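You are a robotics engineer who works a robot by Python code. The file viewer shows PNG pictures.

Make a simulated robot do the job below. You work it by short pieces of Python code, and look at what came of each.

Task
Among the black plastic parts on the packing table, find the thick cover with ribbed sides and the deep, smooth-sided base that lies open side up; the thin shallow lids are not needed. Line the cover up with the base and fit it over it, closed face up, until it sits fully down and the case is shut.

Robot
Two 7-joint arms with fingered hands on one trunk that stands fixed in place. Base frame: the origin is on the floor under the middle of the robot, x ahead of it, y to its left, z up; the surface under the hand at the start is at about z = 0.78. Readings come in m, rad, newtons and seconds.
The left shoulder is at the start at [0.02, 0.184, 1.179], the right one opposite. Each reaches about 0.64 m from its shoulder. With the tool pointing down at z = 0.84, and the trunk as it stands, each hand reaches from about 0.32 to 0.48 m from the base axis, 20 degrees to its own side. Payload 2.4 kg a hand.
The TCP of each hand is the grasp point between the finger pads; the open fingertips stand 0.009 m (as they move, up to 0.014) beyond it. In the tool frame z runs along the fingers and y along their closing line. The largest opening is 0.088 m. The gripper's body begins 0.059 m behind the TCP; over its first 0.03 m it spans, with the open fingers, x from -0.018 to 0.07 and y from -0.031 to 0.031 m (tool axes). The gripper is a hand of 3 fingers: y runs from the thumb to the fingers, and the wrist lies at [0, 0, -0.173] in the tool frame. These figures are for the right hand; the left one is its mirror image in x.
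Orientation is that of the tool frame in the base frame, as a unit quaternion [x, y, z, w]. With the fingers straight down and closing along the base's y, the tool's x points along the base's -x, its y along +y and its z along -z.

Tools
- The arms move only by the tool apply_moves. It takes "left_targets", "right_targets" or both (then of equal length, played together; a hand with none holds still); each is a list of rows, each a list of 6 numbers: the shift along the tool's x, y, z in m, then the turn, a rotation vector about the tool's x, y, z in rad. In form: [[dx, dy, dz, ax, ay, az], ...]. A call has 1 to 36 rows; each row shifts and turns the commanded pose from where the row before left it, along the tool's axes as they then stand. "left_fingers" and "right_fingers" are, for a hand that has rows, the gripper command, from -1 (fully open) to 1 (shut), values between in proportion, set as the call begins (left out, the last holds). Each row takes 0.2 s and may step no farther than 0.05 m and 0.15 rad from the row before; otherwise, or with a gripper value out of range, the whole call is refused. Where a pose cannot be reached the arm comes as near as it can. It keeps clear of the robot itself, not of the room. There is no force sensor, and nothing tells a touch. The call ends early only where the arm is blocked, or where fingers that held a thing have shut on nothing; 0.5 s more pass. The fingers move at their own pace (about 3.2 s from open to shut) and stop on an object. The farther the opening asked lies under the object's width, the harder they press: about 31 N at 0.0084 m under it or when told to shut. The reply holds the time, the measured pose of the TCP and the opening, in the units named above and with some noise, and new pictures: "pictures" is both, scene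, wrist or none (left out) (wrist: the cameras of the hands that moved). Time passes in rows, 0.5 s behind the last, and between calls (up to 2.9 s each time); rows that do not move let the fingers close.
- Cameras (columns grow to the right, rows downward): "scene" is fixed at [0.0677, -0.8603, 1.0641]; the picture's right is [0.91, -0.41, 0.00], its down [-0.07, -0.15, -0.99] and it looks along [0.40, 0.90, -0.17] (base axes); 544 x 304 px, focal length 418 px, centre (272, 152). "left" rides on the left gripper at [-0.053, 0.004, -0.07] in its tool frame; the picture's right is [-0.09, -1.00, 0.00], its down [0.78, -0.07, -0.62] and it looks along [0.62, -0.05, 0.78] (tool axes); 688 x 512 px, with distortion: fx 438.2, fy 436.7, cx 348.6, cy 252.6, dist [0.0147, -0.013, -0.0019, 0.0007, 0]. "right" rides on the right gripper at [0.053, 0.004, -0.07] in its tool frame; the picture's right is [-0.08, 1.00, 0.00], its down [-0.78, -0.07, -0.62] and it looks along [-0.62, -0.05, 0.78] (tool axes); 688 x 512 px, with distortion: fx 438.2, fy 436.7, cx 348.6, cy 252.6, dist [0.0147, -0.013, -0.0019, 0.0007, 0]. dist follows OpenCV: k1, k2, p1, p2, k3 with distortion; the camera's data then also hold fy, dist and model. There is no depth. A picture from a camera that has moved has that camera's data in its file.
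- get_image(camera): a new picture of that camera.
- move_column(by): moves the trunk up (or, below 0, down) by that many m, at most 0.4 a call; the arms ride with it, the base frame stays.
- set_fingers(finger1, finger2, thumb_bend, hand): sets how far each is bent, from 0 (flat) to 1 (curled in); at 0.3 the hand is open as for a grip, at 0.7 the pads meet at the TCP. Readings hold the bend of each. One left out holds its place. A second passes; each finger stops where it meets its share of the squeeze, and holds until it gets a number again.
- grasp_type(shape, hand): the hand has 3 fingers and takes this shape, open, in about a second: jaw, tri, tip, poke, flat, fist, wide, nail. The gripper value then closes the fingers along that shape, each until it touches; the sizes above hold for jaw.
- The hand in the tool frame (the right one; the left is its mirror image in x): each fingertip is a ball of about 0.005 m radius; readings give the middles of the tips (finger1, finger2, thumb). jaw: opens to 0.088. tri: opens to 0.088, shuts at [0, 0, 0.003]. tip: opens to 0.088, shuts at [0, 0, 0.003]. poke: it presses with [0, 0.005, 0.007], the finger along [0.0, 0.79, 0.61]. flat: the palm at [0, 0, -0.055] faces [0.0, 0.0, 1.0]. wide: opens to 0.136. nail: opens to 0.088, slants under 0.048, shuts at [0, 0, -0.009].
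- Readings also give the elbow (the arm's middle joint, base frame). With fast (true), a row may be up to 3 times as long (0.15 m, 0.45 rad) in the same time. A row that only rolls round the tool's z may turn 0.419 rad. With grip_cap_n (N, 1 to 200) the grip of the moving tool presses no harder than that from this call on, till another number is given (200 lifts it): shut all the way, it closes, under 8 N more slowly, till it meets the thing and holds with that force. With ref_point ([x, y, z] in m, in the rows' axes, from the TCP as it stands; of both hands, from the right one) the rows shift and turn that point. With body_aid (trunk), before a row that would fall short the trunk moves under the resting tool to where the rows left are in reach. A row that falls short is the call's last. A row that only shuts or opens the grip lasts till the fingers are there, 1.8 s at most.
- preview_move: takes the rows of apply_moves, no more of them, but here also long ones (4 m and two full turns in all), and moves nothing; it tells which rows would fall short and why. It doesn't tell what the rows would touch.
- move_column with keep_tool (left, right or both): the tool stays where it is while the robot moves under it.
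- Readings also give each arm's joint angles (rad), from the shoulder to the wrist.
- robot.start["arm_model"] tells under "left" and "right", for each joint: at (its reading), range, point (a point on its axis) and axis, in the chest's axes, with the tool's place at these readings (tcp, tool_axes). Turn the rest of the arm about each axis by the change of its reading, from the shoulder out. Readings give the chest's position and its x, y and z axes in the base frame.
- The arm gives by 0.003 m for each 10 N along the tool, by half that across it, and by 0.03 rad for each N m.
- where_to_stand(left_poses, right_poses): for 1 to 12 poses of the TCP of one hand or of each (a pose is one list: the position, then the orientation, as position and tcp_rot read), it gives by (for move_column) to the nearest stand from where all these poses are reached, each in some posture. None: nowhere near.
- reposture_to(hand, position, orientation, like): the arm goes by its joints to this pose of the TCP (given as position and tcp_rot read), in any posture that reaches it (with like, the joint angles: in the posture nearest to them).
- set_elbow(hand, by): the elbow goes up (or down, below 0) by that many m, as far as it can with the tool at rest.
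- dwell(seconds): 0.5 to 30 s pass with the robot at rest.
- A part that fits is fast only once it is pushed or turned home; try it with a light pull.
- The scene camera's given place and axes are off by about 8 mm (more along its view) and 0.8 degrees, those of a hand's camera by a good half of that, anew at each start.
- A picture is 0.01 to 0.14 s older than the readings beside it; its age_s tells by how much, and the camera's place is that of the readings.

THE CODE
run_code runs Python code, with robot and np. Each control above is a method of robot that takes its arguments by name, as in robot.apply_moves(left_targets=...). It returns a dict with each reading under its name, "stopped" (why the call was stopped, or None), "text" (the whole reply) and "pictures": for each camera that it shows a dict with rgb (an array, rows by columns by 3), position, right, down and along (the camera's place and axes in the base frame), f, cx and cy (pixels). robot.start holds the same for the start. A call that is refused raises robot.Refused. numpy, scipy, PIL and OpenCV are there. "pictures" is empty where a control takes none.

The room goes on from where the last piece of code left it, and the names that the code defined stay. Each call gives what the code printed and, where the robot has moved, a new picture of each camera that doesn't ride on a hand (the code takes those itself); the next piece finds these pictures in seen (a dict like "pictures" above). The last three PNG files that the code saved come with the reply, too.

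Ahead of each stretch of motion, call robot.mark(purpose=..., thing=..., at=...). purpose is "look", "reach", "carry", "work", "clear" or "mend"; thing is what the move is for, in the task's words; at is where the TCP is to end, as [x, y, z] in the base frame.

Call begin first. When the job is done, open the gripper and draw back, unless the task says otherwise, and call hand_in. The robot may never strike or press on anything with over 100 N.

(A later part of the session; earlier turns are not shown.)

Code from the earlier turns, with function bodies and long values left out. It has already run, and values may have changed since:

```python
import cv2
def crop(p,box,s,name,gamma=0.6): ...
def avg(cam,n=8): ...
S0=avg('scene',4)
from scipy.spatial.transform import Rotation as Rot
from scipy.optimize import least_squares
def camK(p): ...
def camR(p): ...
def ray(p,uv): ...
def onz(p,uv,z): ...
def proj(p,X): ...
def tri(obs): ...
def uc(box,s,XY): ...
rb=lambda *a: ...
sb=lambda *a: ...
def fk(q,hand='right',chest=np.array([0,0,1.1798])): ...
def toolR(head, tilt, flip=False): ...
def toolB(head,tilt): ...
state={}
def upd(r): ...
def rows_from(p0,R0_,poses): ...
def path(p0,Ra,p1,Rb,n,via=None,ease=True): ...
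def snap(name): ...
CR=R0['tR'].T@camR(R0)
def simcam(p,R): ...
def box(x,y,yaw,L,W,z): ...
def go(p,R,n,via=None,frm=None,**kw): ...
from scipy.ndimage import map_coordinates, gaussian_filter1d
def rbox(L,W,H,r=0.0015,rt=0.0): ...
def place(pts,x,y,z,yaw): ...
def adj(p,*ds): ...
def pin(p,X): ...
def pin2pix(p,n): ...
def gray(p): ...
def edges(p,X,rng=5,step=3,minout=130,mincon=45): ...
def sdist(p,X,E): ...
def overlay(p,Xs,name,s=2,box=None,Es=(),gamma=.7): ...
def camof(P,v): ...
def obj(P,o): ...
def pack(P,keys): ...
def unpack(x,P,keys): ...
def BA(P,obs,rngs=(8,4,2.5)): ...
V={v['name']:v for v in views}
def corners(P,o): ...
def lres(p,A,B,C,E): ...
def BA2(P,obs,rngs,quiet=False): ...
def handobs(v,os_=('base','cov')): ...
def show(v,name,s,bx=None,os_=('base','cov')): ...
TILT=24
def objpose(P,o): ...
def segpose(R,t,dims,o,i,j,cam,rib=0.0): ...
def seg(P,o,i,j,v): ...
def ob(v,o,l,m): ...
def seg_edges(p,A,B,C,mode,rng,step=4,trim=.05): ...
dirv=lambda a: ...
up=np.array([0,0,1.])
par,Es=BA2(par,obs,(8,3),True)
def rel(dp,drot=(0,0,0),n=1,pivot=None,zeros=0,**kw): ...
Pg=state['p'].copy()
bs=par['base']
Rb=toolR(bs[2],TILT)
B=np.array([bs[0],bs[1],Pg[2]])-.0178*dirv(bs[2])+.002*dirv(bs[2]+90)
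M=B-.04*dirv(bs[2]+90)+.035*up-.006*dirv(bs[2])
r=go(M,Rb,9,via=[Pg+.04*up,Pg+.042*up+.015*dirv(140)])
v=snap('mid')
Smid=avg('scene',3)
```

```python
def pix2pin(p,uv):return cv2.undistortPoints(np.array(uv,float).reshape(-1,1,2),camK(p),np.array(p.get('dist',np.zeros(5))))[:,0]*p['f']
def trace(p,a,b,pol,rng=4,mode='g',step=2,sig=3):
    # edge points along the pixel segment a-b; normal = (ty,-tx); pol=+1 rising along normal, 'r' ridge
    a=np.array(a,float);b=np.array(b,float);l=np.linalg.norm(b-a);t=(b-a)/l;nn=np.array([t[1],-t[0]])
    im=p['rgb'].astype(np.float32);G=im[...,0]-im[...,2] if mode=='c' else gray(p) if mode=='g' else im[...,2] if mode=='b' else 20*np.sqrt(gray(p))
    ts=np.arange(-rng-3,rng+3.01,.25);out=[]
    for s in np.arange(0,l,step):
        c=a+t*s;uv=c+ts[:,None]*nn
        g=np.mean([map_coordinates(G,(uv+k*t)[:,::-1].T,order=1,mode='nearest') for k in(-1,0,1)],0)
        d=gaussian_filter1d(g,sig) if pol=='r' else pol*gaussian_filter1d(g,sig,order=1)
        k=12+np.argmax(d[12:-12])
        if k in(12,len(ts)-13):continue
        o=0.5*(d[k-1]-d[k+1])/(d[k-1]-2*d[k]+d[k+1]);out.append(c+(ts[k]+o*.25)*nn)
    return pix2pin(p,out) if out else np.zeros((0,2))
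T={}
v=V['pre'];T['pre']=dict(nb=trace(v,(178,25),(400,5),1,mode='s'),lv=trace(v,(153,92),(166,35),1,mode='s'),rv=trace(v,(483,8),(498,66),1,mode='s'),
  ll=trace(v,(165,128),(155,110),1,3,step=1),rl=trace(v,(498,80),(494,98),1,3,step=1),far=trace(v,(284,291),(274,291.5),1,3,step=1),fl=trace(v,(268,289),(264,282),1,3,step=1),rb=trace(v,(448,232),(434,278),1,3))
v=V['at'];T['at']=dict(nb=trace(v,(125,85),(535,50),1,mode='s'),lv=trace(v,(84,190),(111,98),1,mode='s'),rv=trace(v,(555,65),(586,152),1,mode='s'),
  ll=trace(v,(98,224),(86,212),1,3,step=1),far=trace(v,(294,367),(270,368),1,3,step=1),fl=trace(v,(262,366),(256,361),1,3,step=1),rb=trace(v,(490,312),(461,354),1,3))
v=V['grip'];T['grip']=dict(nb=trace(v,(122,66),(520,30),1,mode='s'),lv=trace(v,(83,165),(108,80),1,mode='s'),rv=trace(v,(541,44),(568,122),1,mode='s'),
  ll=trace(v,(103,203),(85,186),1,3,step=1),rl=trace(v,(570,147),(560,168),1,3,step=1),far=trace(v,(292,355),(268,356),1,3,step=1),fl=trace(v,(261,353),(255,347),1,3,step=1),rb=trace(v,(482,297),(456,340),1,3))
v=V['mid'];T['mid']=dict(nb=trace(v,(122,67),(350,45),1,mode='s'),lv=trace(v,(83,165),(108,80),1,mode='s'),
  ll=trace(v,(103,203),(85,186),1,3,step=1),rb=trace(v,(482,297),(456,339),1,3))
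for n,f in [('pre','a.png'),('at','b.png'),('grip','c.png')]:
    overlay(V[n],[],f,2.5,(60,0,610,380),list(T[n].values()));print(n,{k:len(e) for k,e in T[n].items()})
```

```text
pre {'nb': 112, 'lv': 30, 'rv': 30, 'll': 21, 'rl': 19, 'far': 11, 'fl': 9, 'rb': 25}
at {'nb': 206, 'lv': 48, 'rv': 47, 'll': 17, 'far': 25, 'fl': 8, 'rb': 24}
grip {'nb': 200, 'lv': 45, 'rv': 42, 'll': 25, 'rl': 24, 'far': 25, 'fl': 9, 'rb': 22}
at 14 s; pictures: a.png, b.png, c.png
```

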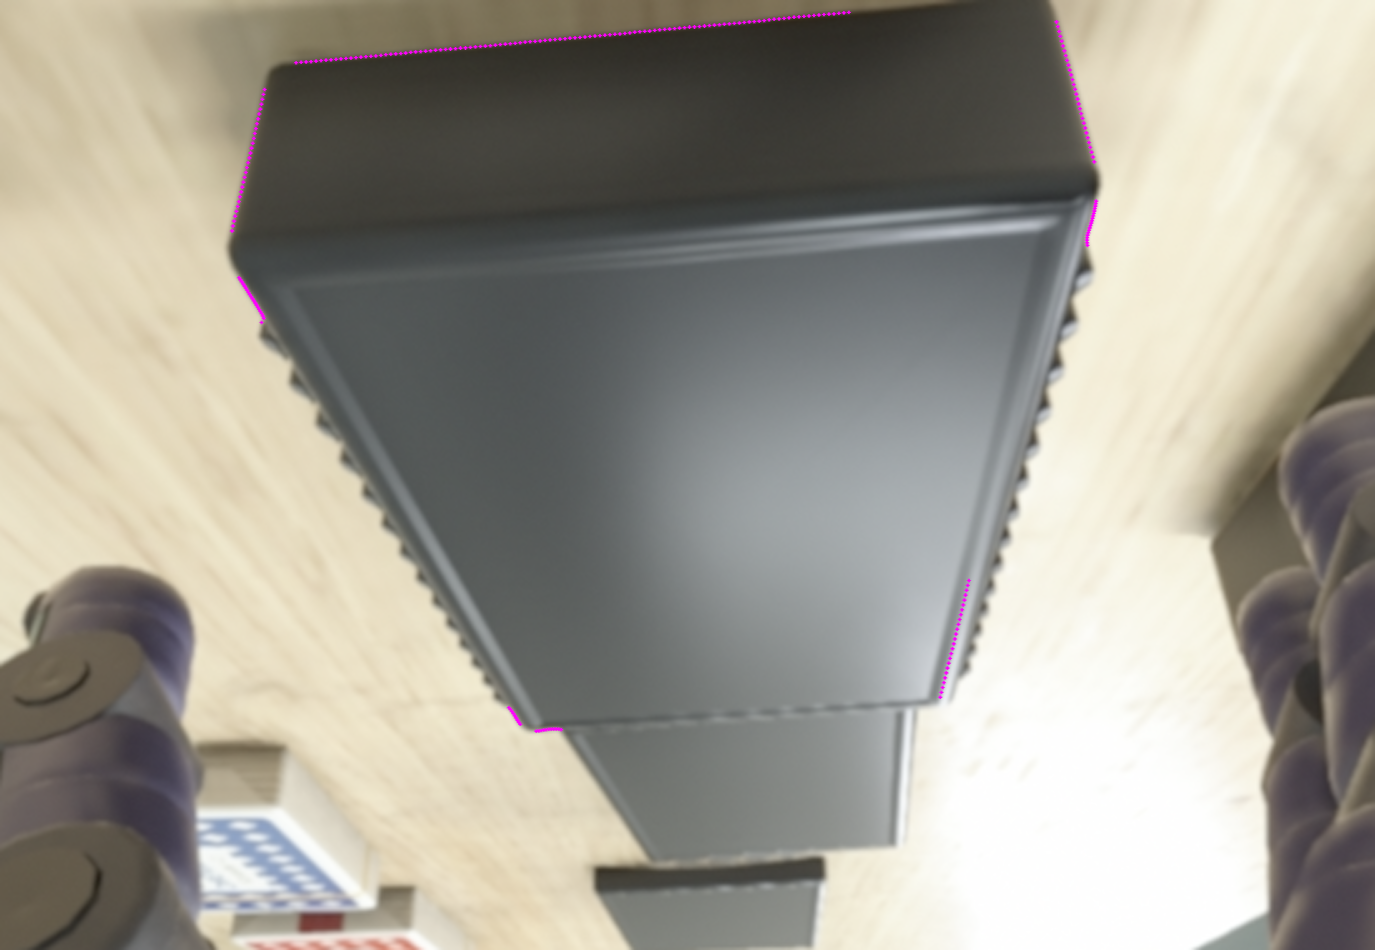

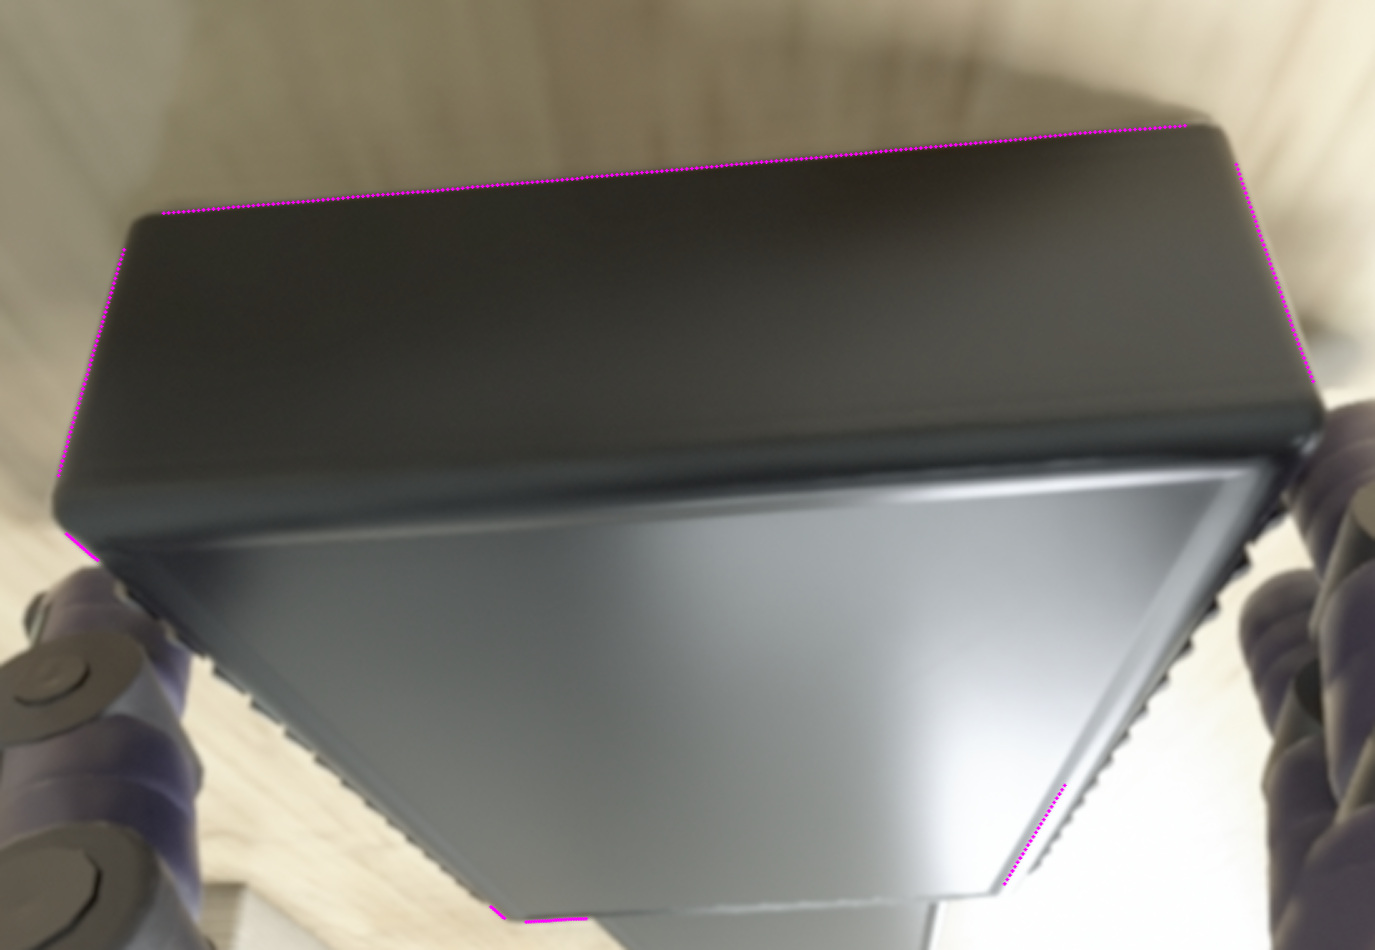

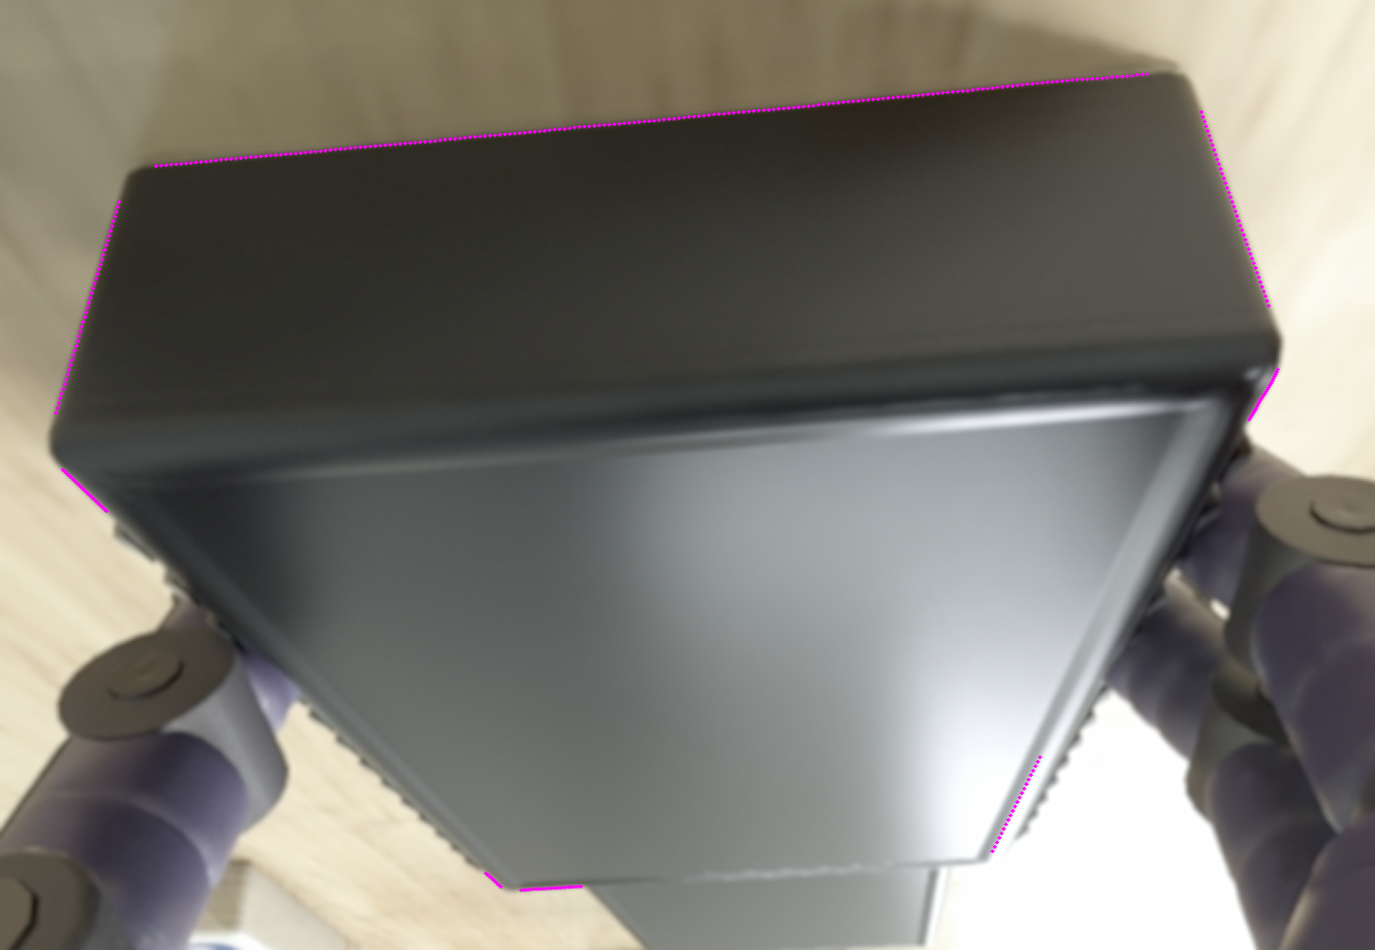

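```python
def cyl(A,B,r,C,cam):
    n=np.cross(A-cam,B-A);n/=np.linalg.norm(n)
    if n@(C-A)>0:n=-n
    return A+n*r,B+n*r,C
def covlines(sh):
    L,W,H,rt,bo=sh;l,w=L/2,W/2;rv=.0018
    return dict(nb=([-l,-w,0],[-l,w,0],0),lv=([-l+rv,-w+rv,0],[-l+rv,-w+rv,H],rv),rv=([-l+rv,w-rv,0],[-l+rv,w-rv,H],rv),
      ll=([-l,-w+rt,H-rt],[l,-w+rt,H-rt],rt),fl=([-l,-w+rt,H-rt],[l,-w+rt,H-rt],rt),rl=([-l,w-rt,H-rt],[l,w-rt,H-rt],rt),
      far=([l-rt,-w,H-rt],[l-rt,w,H-rt],rt),rb=([-l,w-bo,H-.0003],[l,w-bo,H-.0003],0))
def pose6(x):return Rot.from_euler('ZYX',x[3:],degrees=True).as_matrix(),x[:3]
def lineres(cam,x,lines,Td,C0=(0,0,.011),raw=False):
    R,t=pose6(x);r=[];C=R@C0+t;dd={}
    for k,E in Td.items():
        if not len(E):continue
        A,B,rad=lines[k];d=lres(cam,*cyl(R@A+t,R@B+t,rad,C,cam['position']),E);dd[k]=(d[:len(d)//2].mean().round(2).item(),d[len(d)//2:].mean().round(2).item());d=d/.3
        r.append(np.sign(d)*np.sqrt(2*(np.sqrt(1+d*d)-1))*min(1,np.sqrt(3/len(E))))
    return dd if raw else np.concatenate(r)
names=['pre','at','grip'];cams={n:adj(V[n],par['he']) for n in V}
def res(x):
    sh=np.r_[.0985,x[:4]];r=[lineres(cams[n],x[4+6*i:10+6*i],covlines(sh),T[n]) for i,n in enumerate(names)]
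    return np.concatenate(r+[(x[:4]-[.067,.022,.002,.002])/.001])
x0=np.r_[.0665,.022,.002,.002,np.tile([.4842,-.3016,.7826,48.8,0,0],3)]
s=least_squares(res,x0,x_scale='jac');print(s.x[:4]);print(s.x[4:].reshape(-1,6));print(np.sqrt(np.diag(np.linalg.inv(s.jac.T@s.jac))))
SH=np.r_[.0985,s.x[:4]];XC={n:s.x[4+6*i:10+6*i] for i,n in enumerate(names)}
for n in names:print(n,lineres(cams[n],XC[n],covlines(SH),T[n],raw=True))
print('mid vs grip',lineres(cams['grip'],XC['grip'],covlines(SH),T['mid'],raw=True))
for n in V:
    print(n,V[n]['tR'].T@(V[n]['position']-V[n]['tp']),np.degrees(Rot.from_matrix(CR.T@V[n]['tR'].T@camR(V[n])).as_rotvec()))
a=np.vstack([V[n]['rgb'][330:370,240:480] for n in['grip','mid']]);crop(a,(0,0,240,80),6,'a.png',1)
```

```text
[0.0664 0.0215 0.001  0.0023]
[[ 0.4841 -0.3015  0.7833 48.8316  0.0026  0.0934]
 [ 0.4848 -0.3016  0.7829 48.7831 -0.2086 -0.0472]
 [ 0.4853 -0.3033  0.7821 48.8794 -0.0719 -0.0537]]
[0.0004 0.0003 0.0004 0.0002 0.0002 0.0003 0.0004 0.0833 0.1303 0.1976 0.0002 0.0002 0.0003 0.086  0.0768 0.1067 0.0002 0.0002 0.0003 0.0831 0.0809
 0.1057]
pre {'nb': (-0.09, 0.11), 'lv': (0.05, 0.07), 'rv': (-0.18, -0.08), 'll': (0.13, -0.1), 'rl': (-0.01, 0.39), 'far': (-0.1, 0.01), 'fl': (-0.0, 0.06), 'rb': (-0.13, 0.19)}
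at {'nb': (-0.01, -0.04), 'lv': (-0.07, 0.09), 'rv': (0.05, -0.03), 'll': (-0.07, 0.03), 'far': (-0.04, 0.08), 'fl': (-0.02, -0.01), 'rb': (-0.02, 0.01)}
grip {'nb': (-0.1, 0.12), 'lv': (0.0, 0.12), 'rv': (-0.16, 0.0), 'll': (-0.07, -0.06), 'rl': (0.26, -0.03), 'far': (0.0, 0.09), 'fl': (-0.1, -0.0), 'rb': (-0.08, 0.04)}
mid vs grip {'nb': (-0.76, -0.7), 'lv': (0.03, 0.74), 'rb': (0.05, -0.12)}
start [ 0.0523  0.0044 -0.0685] [-0.  0.  0.]
low [ 0.0522  0.0053 -0.0696] [-0.0669 -0.0125  0.0304]
low2 [ 0.0521  0.0053 -0.0697] [-0.0241 -0.0274  0.04  ]
w1 [ 0.0531  0.0042 -0.0686] [-0.0878 -0.0028  0.0273]
pre [ 0.0531  0.0051 -0.0694] [-0.1279  0.1814  0.0892]
at [ 0.0512  0.0048 -0.0704] [-0.2772 -0.0381  0.1242]
grip [ 0.0535  0.0044 -0.0696] [-0.2085 -0.0625  0.193 ]
mid [ 0.0517  0.0034 -0.0681] [-0.1648 -0.113   0.0872]
at 14 s; pictures: a.png
```

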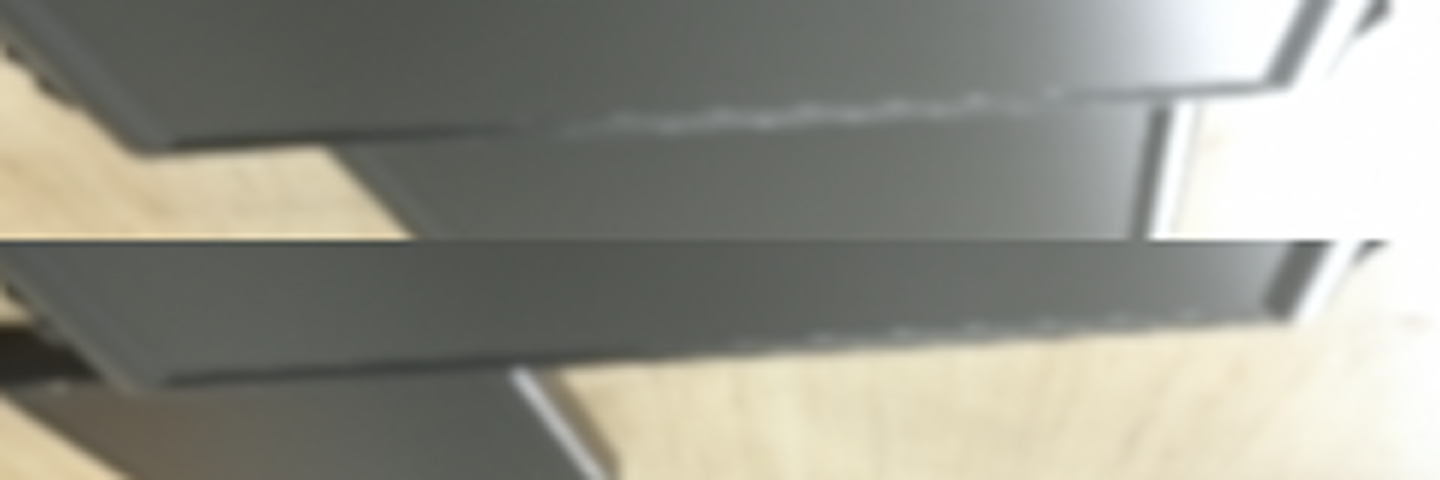

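```python
def baselines(sh):
    L,W,H,t=sh;l,w=L/2,W/2;rv=.0015
    d=dict(lv=([-l+rv,-w+rv,0],[-l+rv,-w+rv,H],rv),rv=([-l+rv,w-rv,0],[-l+rv,w-rv,H],rv),frv=([l-rv,w-rv,0],[l-rv,w-rv,H],rv),rbot=([-l,w-.0008,.0008],[l,w-.0008,.0008],.0008))
    for nm,k in[('o',0),('i',t),('m',t/2)]:
        d['n'+nm]=([-l+k,-w,H],[-l+k,w,H],0);d['f'+nm]=([l-k,-w,H],[l-k,w,H],0);d['l'+nm]=([-l,-w+k,H],[l,-w+k,H],0);d['r'+nm]=([-l,w-k,H],[l,w-k,H],0)
    return d
TB={}
v=V['w1'];u=lambda X,Y:(240+X/3-.33,20+Y/3-.33)
TB['w1']=dict(rm=trace(v,u(120,168),u(1030,264),'r',3,'b'),nm=trace(v,u(93,190),u(99,620),'r',2,'b'),
   li=trace(v,u(790,690),u(130,643),1,3,'b'),lo=trace(v,u(790,697),u(130,649),1,3,'c'),fi=trace(v,u(1045,285),u(825,670),1,3,'b'),fo=trace(v,u(1055,288),u(833,672),1,3,'c'),
   rbot=trace(v,u(140,73),u(970,166),1,3),frv=trace(v,u(1002,182),u(1052,250),1,3))
v=V['mid'];u=lambda X,Y:(340+X/4-.375,Y/4-.375)
TB['mid']=dict(lv=trace(v,u(76,140),u(68,10),1,3,'s',1),nm=trace(v,u(500,102),u(1380,24),'r',3,'b',sig=6),ri=trace(v,u(1375,125),u(975,735),1,3,'b'),ro=trace(v,u(1380,150),u(985,740),1,4,'c'))
T['mid'].update(far=trace(v,(445,344),(335,350.5),1,3),ll=trace(v,(103,203),(85,186),1,4,step=1))
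def res(x):
    bl=baselines(x[:4])
    r=[lineres(cams['w1'],x[4:10],bl,TB['w1'],(0,0,.019)),lineres(cams['mid'],x[10:16],bl,TB['mid'],(0,0,.019))]
    pr=np.array([.401,-.2311,.7826,43.62,0,0]);sg=np.array([.001,.001,.0005,.25,.15,.15])
    return np.concatenate(r+[(x[:4]-[.0935,.0627,.0191,.0012])/[.001,.001,.001,.0005],(x[4:10]-pr)/sg,(x[10:]-pr)/sg])
s=least_squares(res,np.r_[.0935,.0627,.0191,.0012,np.tile([.401,-.2311,.7826,43.62,0,0],2)],x_scale='jac')
print(s.x[:4]*1000);print(s.x[4:].reshape(-1,6));print(np.sqrt(np.diag(np.linalg.inv(s.jac.T@s.jac))))
BSH=s.x[:4];XB={'w1':s.x[4:10],'mid':s.x[10:]}
for n in XB:print(n,lineres(cams[n],XB[n],baselines(BSH),TB[n],(0,0,.019),raw=True))
def carry(x,c0,c1):
    R,t=pose6(x);D=camR(c1)@camR(c0).T
    return np.r_[c1['position']+D@(t-c0['position']),Rot.from_matrix(D@R).as_euler('ZYX',degrees=True)]
def fitcov(n,prev,sg=(.0003,.0003,.0003,.3,.5,.3)):
    x0=carry(XC[prev],cams[prev],cams[n])
    s=least_squares(lambda x:np.r_[lineres(cams[n],x,covlines(SH),T[n]),(x-x0)/sg],x0,x_scale='jac');XC[n]=s.x
    print('cover',x0,'->',s.x,lineres(cams[n],s.x,covlines(SH),T[n],raw=True))
fitcov('mid','grip')
def relpose(n):
    Rb_,tb=pose6(XB[n]);Rc,tc=pose6(XC[n]);print('cover in base: mm',Rb_.T@(tc-tb)*1000,'ypr',Rot.from_matrix(Rb_.T@Rc).as_euler('ZYX',degrees=True))
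relpose('mid')
def mesh(x,dims):R,t=pose6(x);return rbox(*dims[:3])@R.T+t
overlay(cams['mid'],[mesh(XB['mid'],BSH),mesh(XC['mid'],SH)],'a.png',2,None,list(TB['mid'].values())+list(T['mid'].values()))
```

```text
[92.8038 62.2948 19.1257  0.9621]
[[ 0.4002 -0.23    0.7824 43.6972  0.0172 -0.1488]
 [ 0.4014 -0.2318  0.7823 43.7462  0.0102 -0.0682]]
[0.0003 0.0002 0.0002 0.0001 0.0002 0.0001 0.0004 0.0838 0.1265 0.1187 0.0002 0.0003 0.0003 0.1303 0.1316 0.1336]
w1 {'rm': (0.05, 0.17), 'nm': (-0.08, 0.07), 'li': (-0.83, -0.45), 'lo': (0.32, 0.46), 'fi': (-0.24, 0.44), 'fo': (0.24, 0.1), 'rbot': (0.03, 0.07), 'frv': (-0.17, -0.14)}
mid {'lv': (-0.02, 0.01), 'nm': (-0.15, 0.13), 'ri': (0.95, 0.12), 'ro': (-0.16, -0.11)}
cover [ 0.4229 -0.2633  0.8163 43.5204 -0.1352 -0.2228] -> [ 0.4227 -0.2634  0.8163 43.5785  0.3042 -0.3427] {'nb': (0.08, -0.12), 'lv': (-0.1, 0.19), 'll': (-0.01, -0.01), 'rb': (0.01, 0.07), 'far': (-0.18, 0.07)}
cover in base: mm [ -6.5528 -37.6113  33.9536] ypr [-0.1674  0.2942 -0.2744]
at 14 s; pictures: a.png
```

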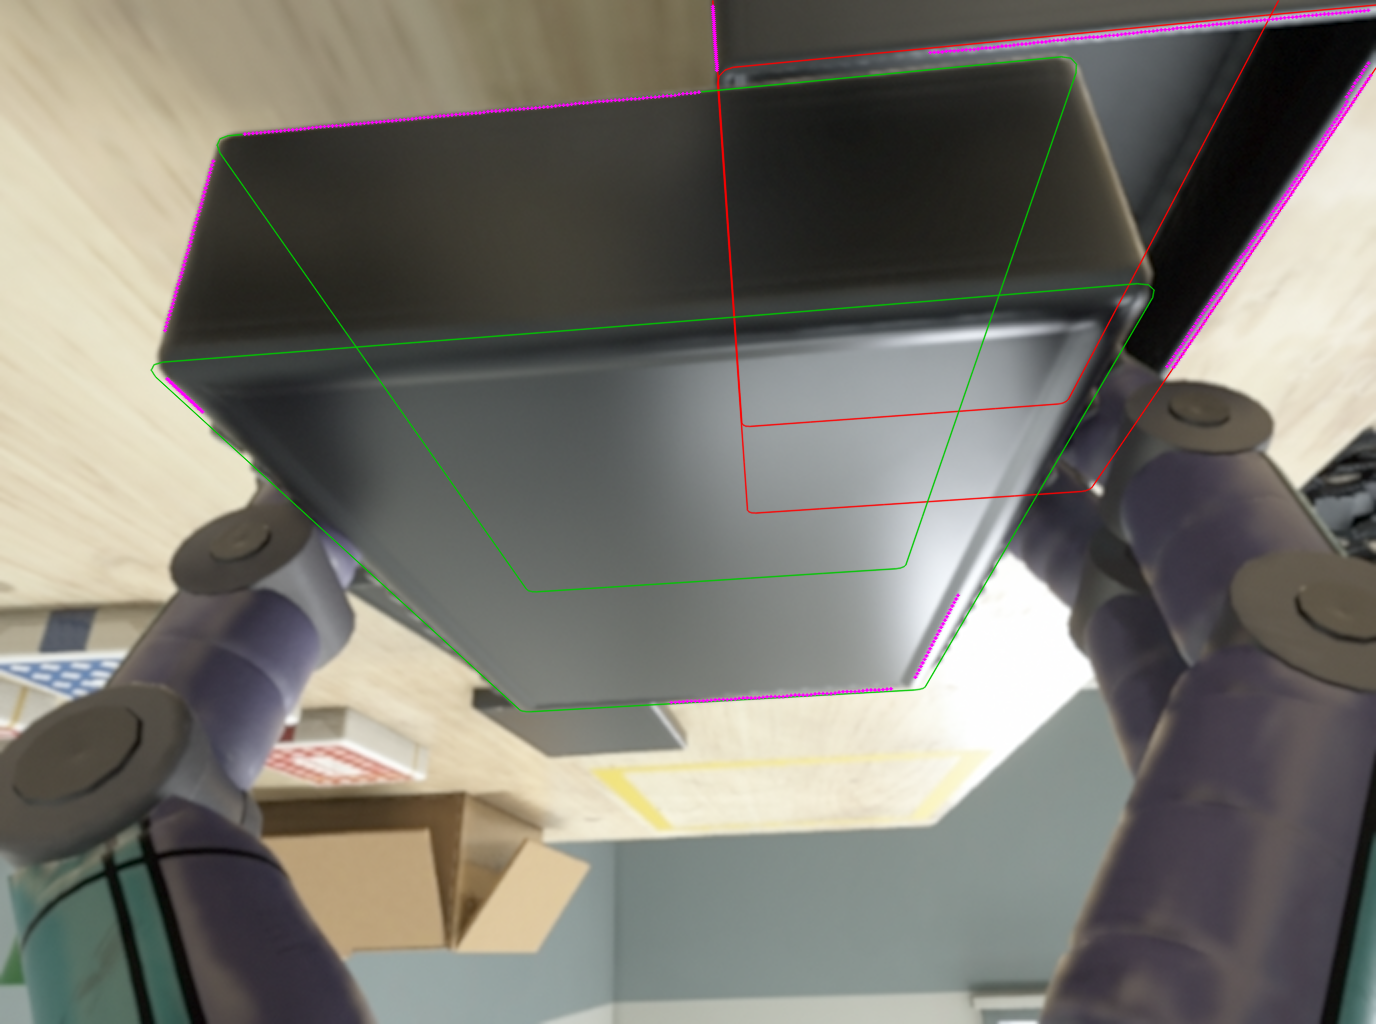

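```python
def toward(n,target,rows,rot=True,**kw):
    Rb_,tb=pose6(XB[n]);Rc,tc=pose6(XC[n])
    dp=tb+Rb_@np.array(target)-tc;dr=np.degrees(Rot.from_matrix(Rb_@Rc.T).as_rotvec())*rot
    print('move',dp*1000,dr)
    return rel(dp,dr,rows,pivot=tc,**kw)
robot.mark(purpose='carry',thing='thick cover with ribbed sides',at=B.tolist())
r=toward('mid',[0,0,.0255],5,zeros=1)
v=snap('hov');V['hov']=v;cams['hov']=adj(v,par['he'])
XC['hov']=carry(XC['mid'],cams['mid'],cams['hov']);XB['hov']=XB['mid'];relpose('hov')
overlay(cams['hov'],[mesh(XB['hov'],BSH),mesh(XC['hov'],SH)],'a.png',2)
crop(v,(90,0,570,110),3,'b.png',.6)
Sh=avg('scene',4);crop(Sh,(250,180,340,265),12,'s.png')
```

```text
move [-21.2672  31.6935  -8.4995] [ 0.4015 -0.0232  0.167 ]
t 15.3 stopped None p [ 0.3878 -0.2428  0.8264] gap 0.0611 q [ 2.356  0.726  0.23   1.751 -0.651 -0.468 -2.204] chest [0.0002, -0.0012, 1.0094]
err mm [1.0394 1.076  0.5898] deg [-0.4434  0.1271 -0.1577] tips [[0.0074, 0.0354, 0.0028], [-0.0076, 0.0362, 0.0028], [-0.0002, -0.0387, 0.0025]] [0.42, 0.42, 0.42]
cover in base: mm [ 0.2137  0.4837 25.7301] ypr [-0.1752  0.3996 -0.3071]
at 15 s; pictures: scene, a.png, b.png, s.png
```

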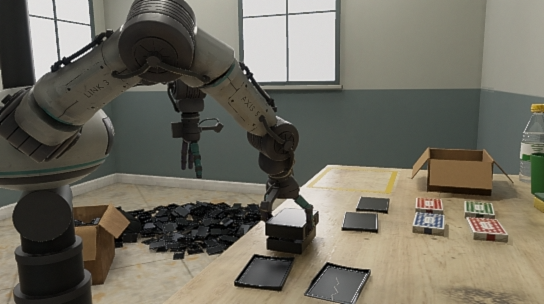

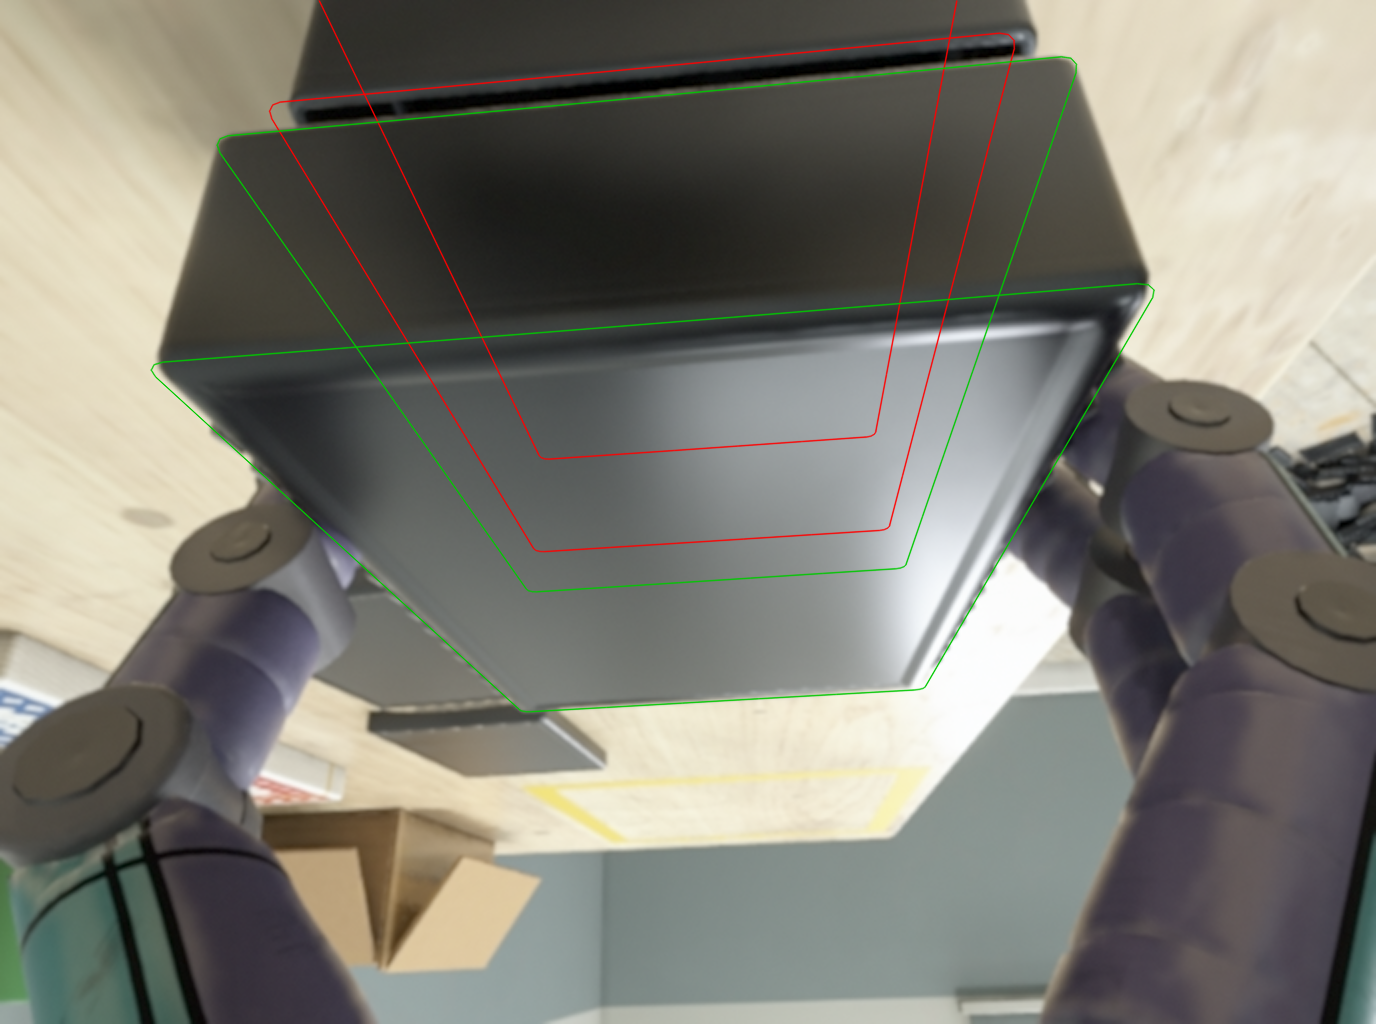

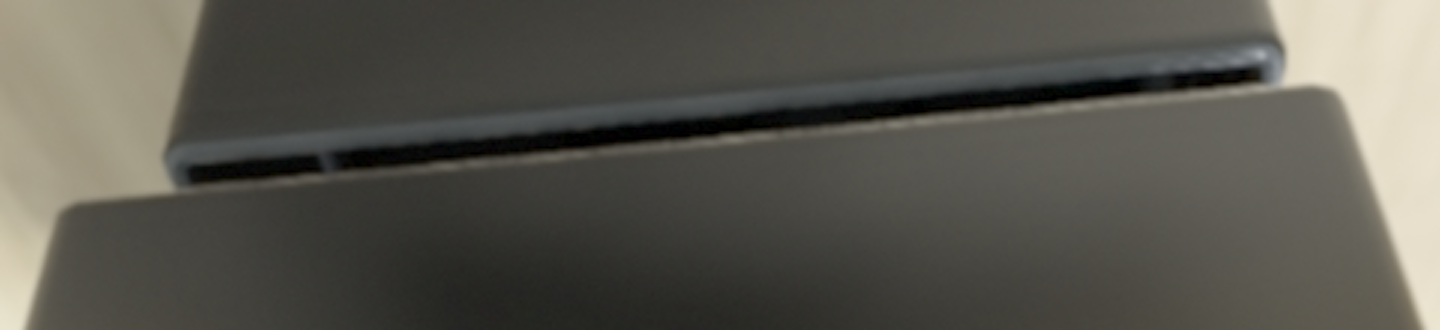

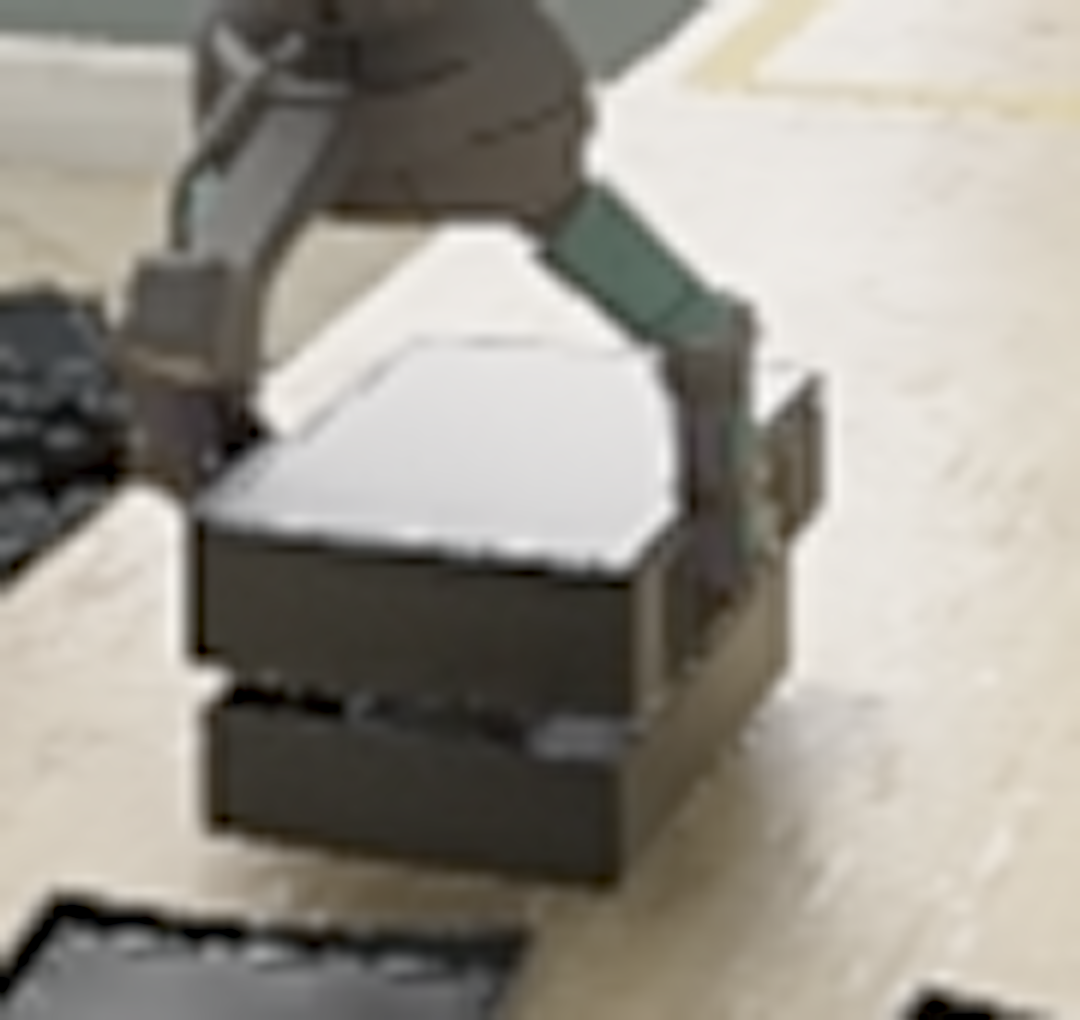

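```python
def covtrace(v,right=True):
    d=dict(lv=trace(v,(83,165),(108,80),1,mode='s'),ll=trace(v,(103,203),(85,186),1,5,step=1),rb=trace(v,(482,297),(456,339),1,3),far=trace(v,(400,347),(300,352.5),1,4))
    d['nb']=trace(v,(118,67),(140,65),1,mode='s',step=1)
    if right:d.update(rv=trace(v,(541,44),(568,122),1,mode='s'),rl=trace(v,(570,147),(560,168),1,4,step=1))
    return d
v=V['hov'];T['hov']=covtrace(v);fitcov('hov','mid')
u=lambda X,Y:(90+X/3-.33,Y/3-.33)
TB['hov']=dict(lv=trace(v,u(167,140),u(201,10),1,3,'s',1),rv=trace(v,u(1270,5),u(1281,40),1,3,'s',1),ni=trace(v,u(200,163),u(1230,67),1,3,'b'),no=trace(v,u(200,141),u(1230,43),1,3,'c'),nm=trace(v,u(200,152),u(1230,55),'r',3,'b',sig=6))
def fitbase(n,sg=(.002,.002,.001,.25,.2,.2),sh=None):
    sh=BSH if sh is None else sh
    pr=np.array([.4012,-.2313,.7824,43.72,0,0])
    s=least_squares(lambda x:np.r_[lineres(cams[n],x,baselines(sh),TB[n],(0,0,.019)),(x-pr)/sg],pr,x_scale='jac');XB[n]=s.x
    print('base',s.x,np.sqrt(np.diag(np.linalg.inv(s.jac.T@s.jac))),lineres(cams[n],s.x,baselines(sh),TB[n],(0,0,.019),raw=True));relpose(n)
for W in [.0615,.0627,.0621]:fitbase('hov',sh=np.array([.0935,W,.0191,.0013]))
BSH=np.array([.0935,.0621,.0191,.0013])
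overlay(cams['hov'],[mesh(XB['hov'],BSH),mesh(XC['hov'],SH)],'a.png',2.5,(60,0,610,380),list(TB['hov'].values())+list(T['hov'].values()))
# scene check: vertical edges and bottoms
def px(E):return pin2pix(Sh,E).mean(0)
u=lambda X,Y:(250+X/12-.46,180+Y/12-.46)
print('near-left cov/base',px(trace(Sh,u(186,640),u(186,560),1,2,step=1)),px(trace(Sh,u(200,810),u(200,735),1,2,step=1)))
print('far-right cov/base',px(trace(Sh,u(826,400),u(826,490),1,2,step=1)),px(trace(Sh,u(790,570),u(790,650),1,2,step=1)))
sc=camof(par,S0)
for x,d in[(XC['hov'],SH),(XB['hov'],BSH)]:
    p_=proj(sc,mesh(x,d));print((p_[:16,0].min()+p_[16:,0].min())/2,(p_[:16,0].max()+p_[16:,0].max())/2)
Sh['name']='scene2';overlay(camof(par,Sh),[mesh(XB['hov'],BSH),mesh(XC['hov'],SH)],'s.png',12,(250,195,340,265))
```

```text
cover [ 0.4012 -0.2313  0.808  43.5705  0.4096 -0.3753] -> [ 0.4013 -0.2313  0.808  43.4779  0.4108 -0.4345] {'lv': (-0.0, 0.12), 'll': (-0.05, -0.04), 'rb': (-0.05, 0.06), 'far': (0.06, -0.07), 'nb': (-0.07, -0.0), 'rv': (-0.15, 0.11), 'rl': (0.27, -0.15)}
base [ 0.3999 -0.2308  0.7827 43.6591  0.0251 -0.0014] [0.0001 0.0001 0.0002 0.1397 0.1906 0.1678] {'lv': (-0.06, 0.06), 'rv': (0.05, -0.05), 'ni': (-0.38, -0.18), 'no': (0.02, -0.19), 'nm': (0.53, 0.7)}
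cover in base: mm [ 0.6308 -1.2896 25.2828] ypr [-0.1812  0.3858 -0.433 ]
base [ 0.4007 -0.2302  0.7815 43.6596 -0.0173  0.0054] [0.0001 0.0001 0.0002 0.1398 0.1907 0.168 ] {'lv': (-0.08, 0.06), 'rv': (0.05, -0.06), 'ni': (-0.42, -0.22), 'no': (0.11, -0.09), 'nm': (0.55, 0.73)}
cover in base: mm [-0.2853 -1.1786 26.5021] ypr [-0.1817  0.4281 -0.44  ]
base [ 0.4003 -0.2305  0.7821 43.6594  0.0039  0.0019] [0.0001 0.0001 0.0002 0.1398 0.1906 0.1679] {'lv': (-0.07, 0.06), 'rv': (0.05, -0.05), 'ni': (-0.4, -0.2), 'no': (0.06, -0.14), 'nm': (0.54, 0.71)}
cover in base: mm [ 0.1725 -1.2342 25.8923] ypr [-0.1815  0.4069 -0.4364]
near-left cov/base [264.8383 229.8733] [266.1061 244.04  ]
far-right cov/base [318.2318 216.3733] [315.4198 230.04  ]
264.4317379138039 317.3631050815276
265.69025979088974 315.05244196113483
at 15 s; pictures: a.png, s.png
```

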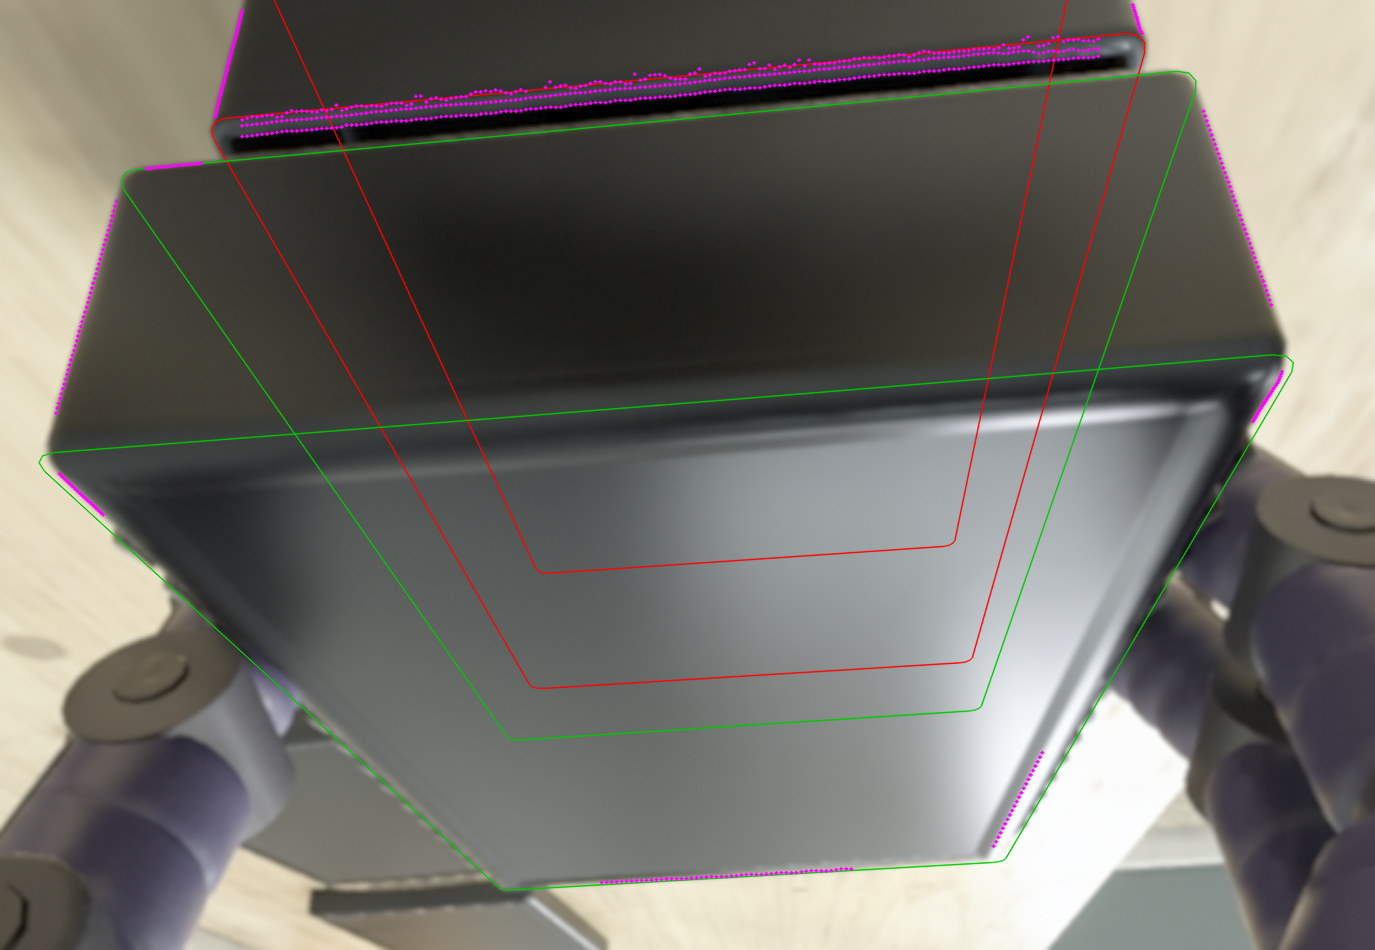

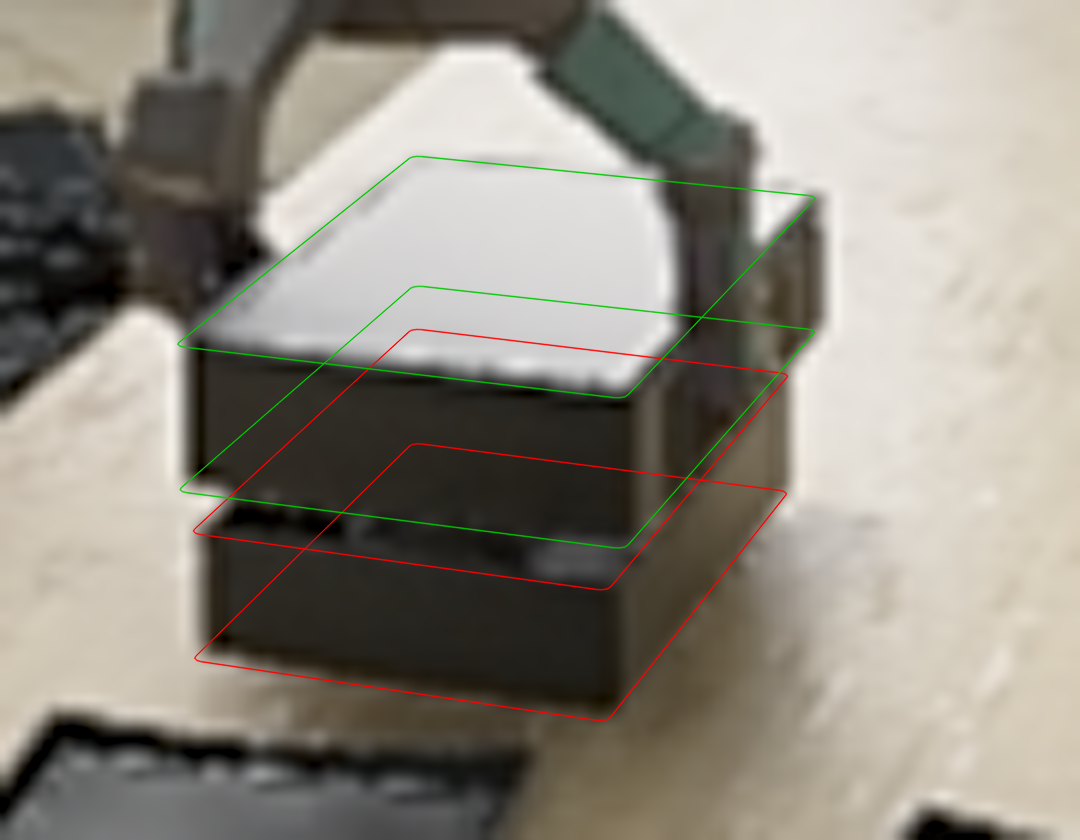

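```python
XB['hov'][3]+=.1
r=toward('hov',[0,.0001,.0212],2,zeros=1)
def newview(n,prev):
    v=snap(n);V[n]=v;cams[n]=adj(v,par['he']);T[n]=covtrace(v);fitcov(n,prev);return v
v=newview('h2','hov');XB['h2']=XB['hov'];relpose('h2')
overlay(cams['h2'],[mesh(XB['h2'],BSH),mesh(XC['h2'],SH)],'a.png',2)
crop(v,(90,0,570,110),3,'b.png',.6)
Sh=avg('scene',4);crop(Sh,(250,180,340,265),12,'s.png')
```

```text
move [-1.0463  0.8459 -4.6922] [0.5967 0.0065 0.2799]
t 16.0 stopped None p [ 0.3871 -0.2425  0.8221] gap 0.0611 q [ 2.337  0.737  0.239  1.747 -0.648 -0.464 -2.213] chest [0.0002, -0.0012, 1.0094]
err mm [ 0.2874 -0.2896  0.5118] deg [ 0.0091  0.1179 -0.3857] tips [[0.0074, 0.0354, 0.0028], [-0.0076, 0.0362, 0.0028], [-0.0002, -0.0387, 0.0025]] [0.42, 0.42, 0.42]
cover [ 0.3998 -0.2304  0.8021 43.5295  0.1426  0.247 ] -> [ 0.3998 -0.2304  0.8021 43.5581  0.1496  0.2594] {'lv': (0.03, 0.16), 'll': (-0.08, -0.08), 'rb': (-0.03, 0.07), 'far': (0.04, -0.09), 'nb': (0.08, -0.51), 'rv': (-0.14, 0.1), 'rl': (0.28, -0.15)}
cover in base: mm [-0.2639  0.3967 19.9819] ypr [-0.2013  0.1456  0.2574]
at 16 s; pictures: scene, a.png, b.png, s.png
```

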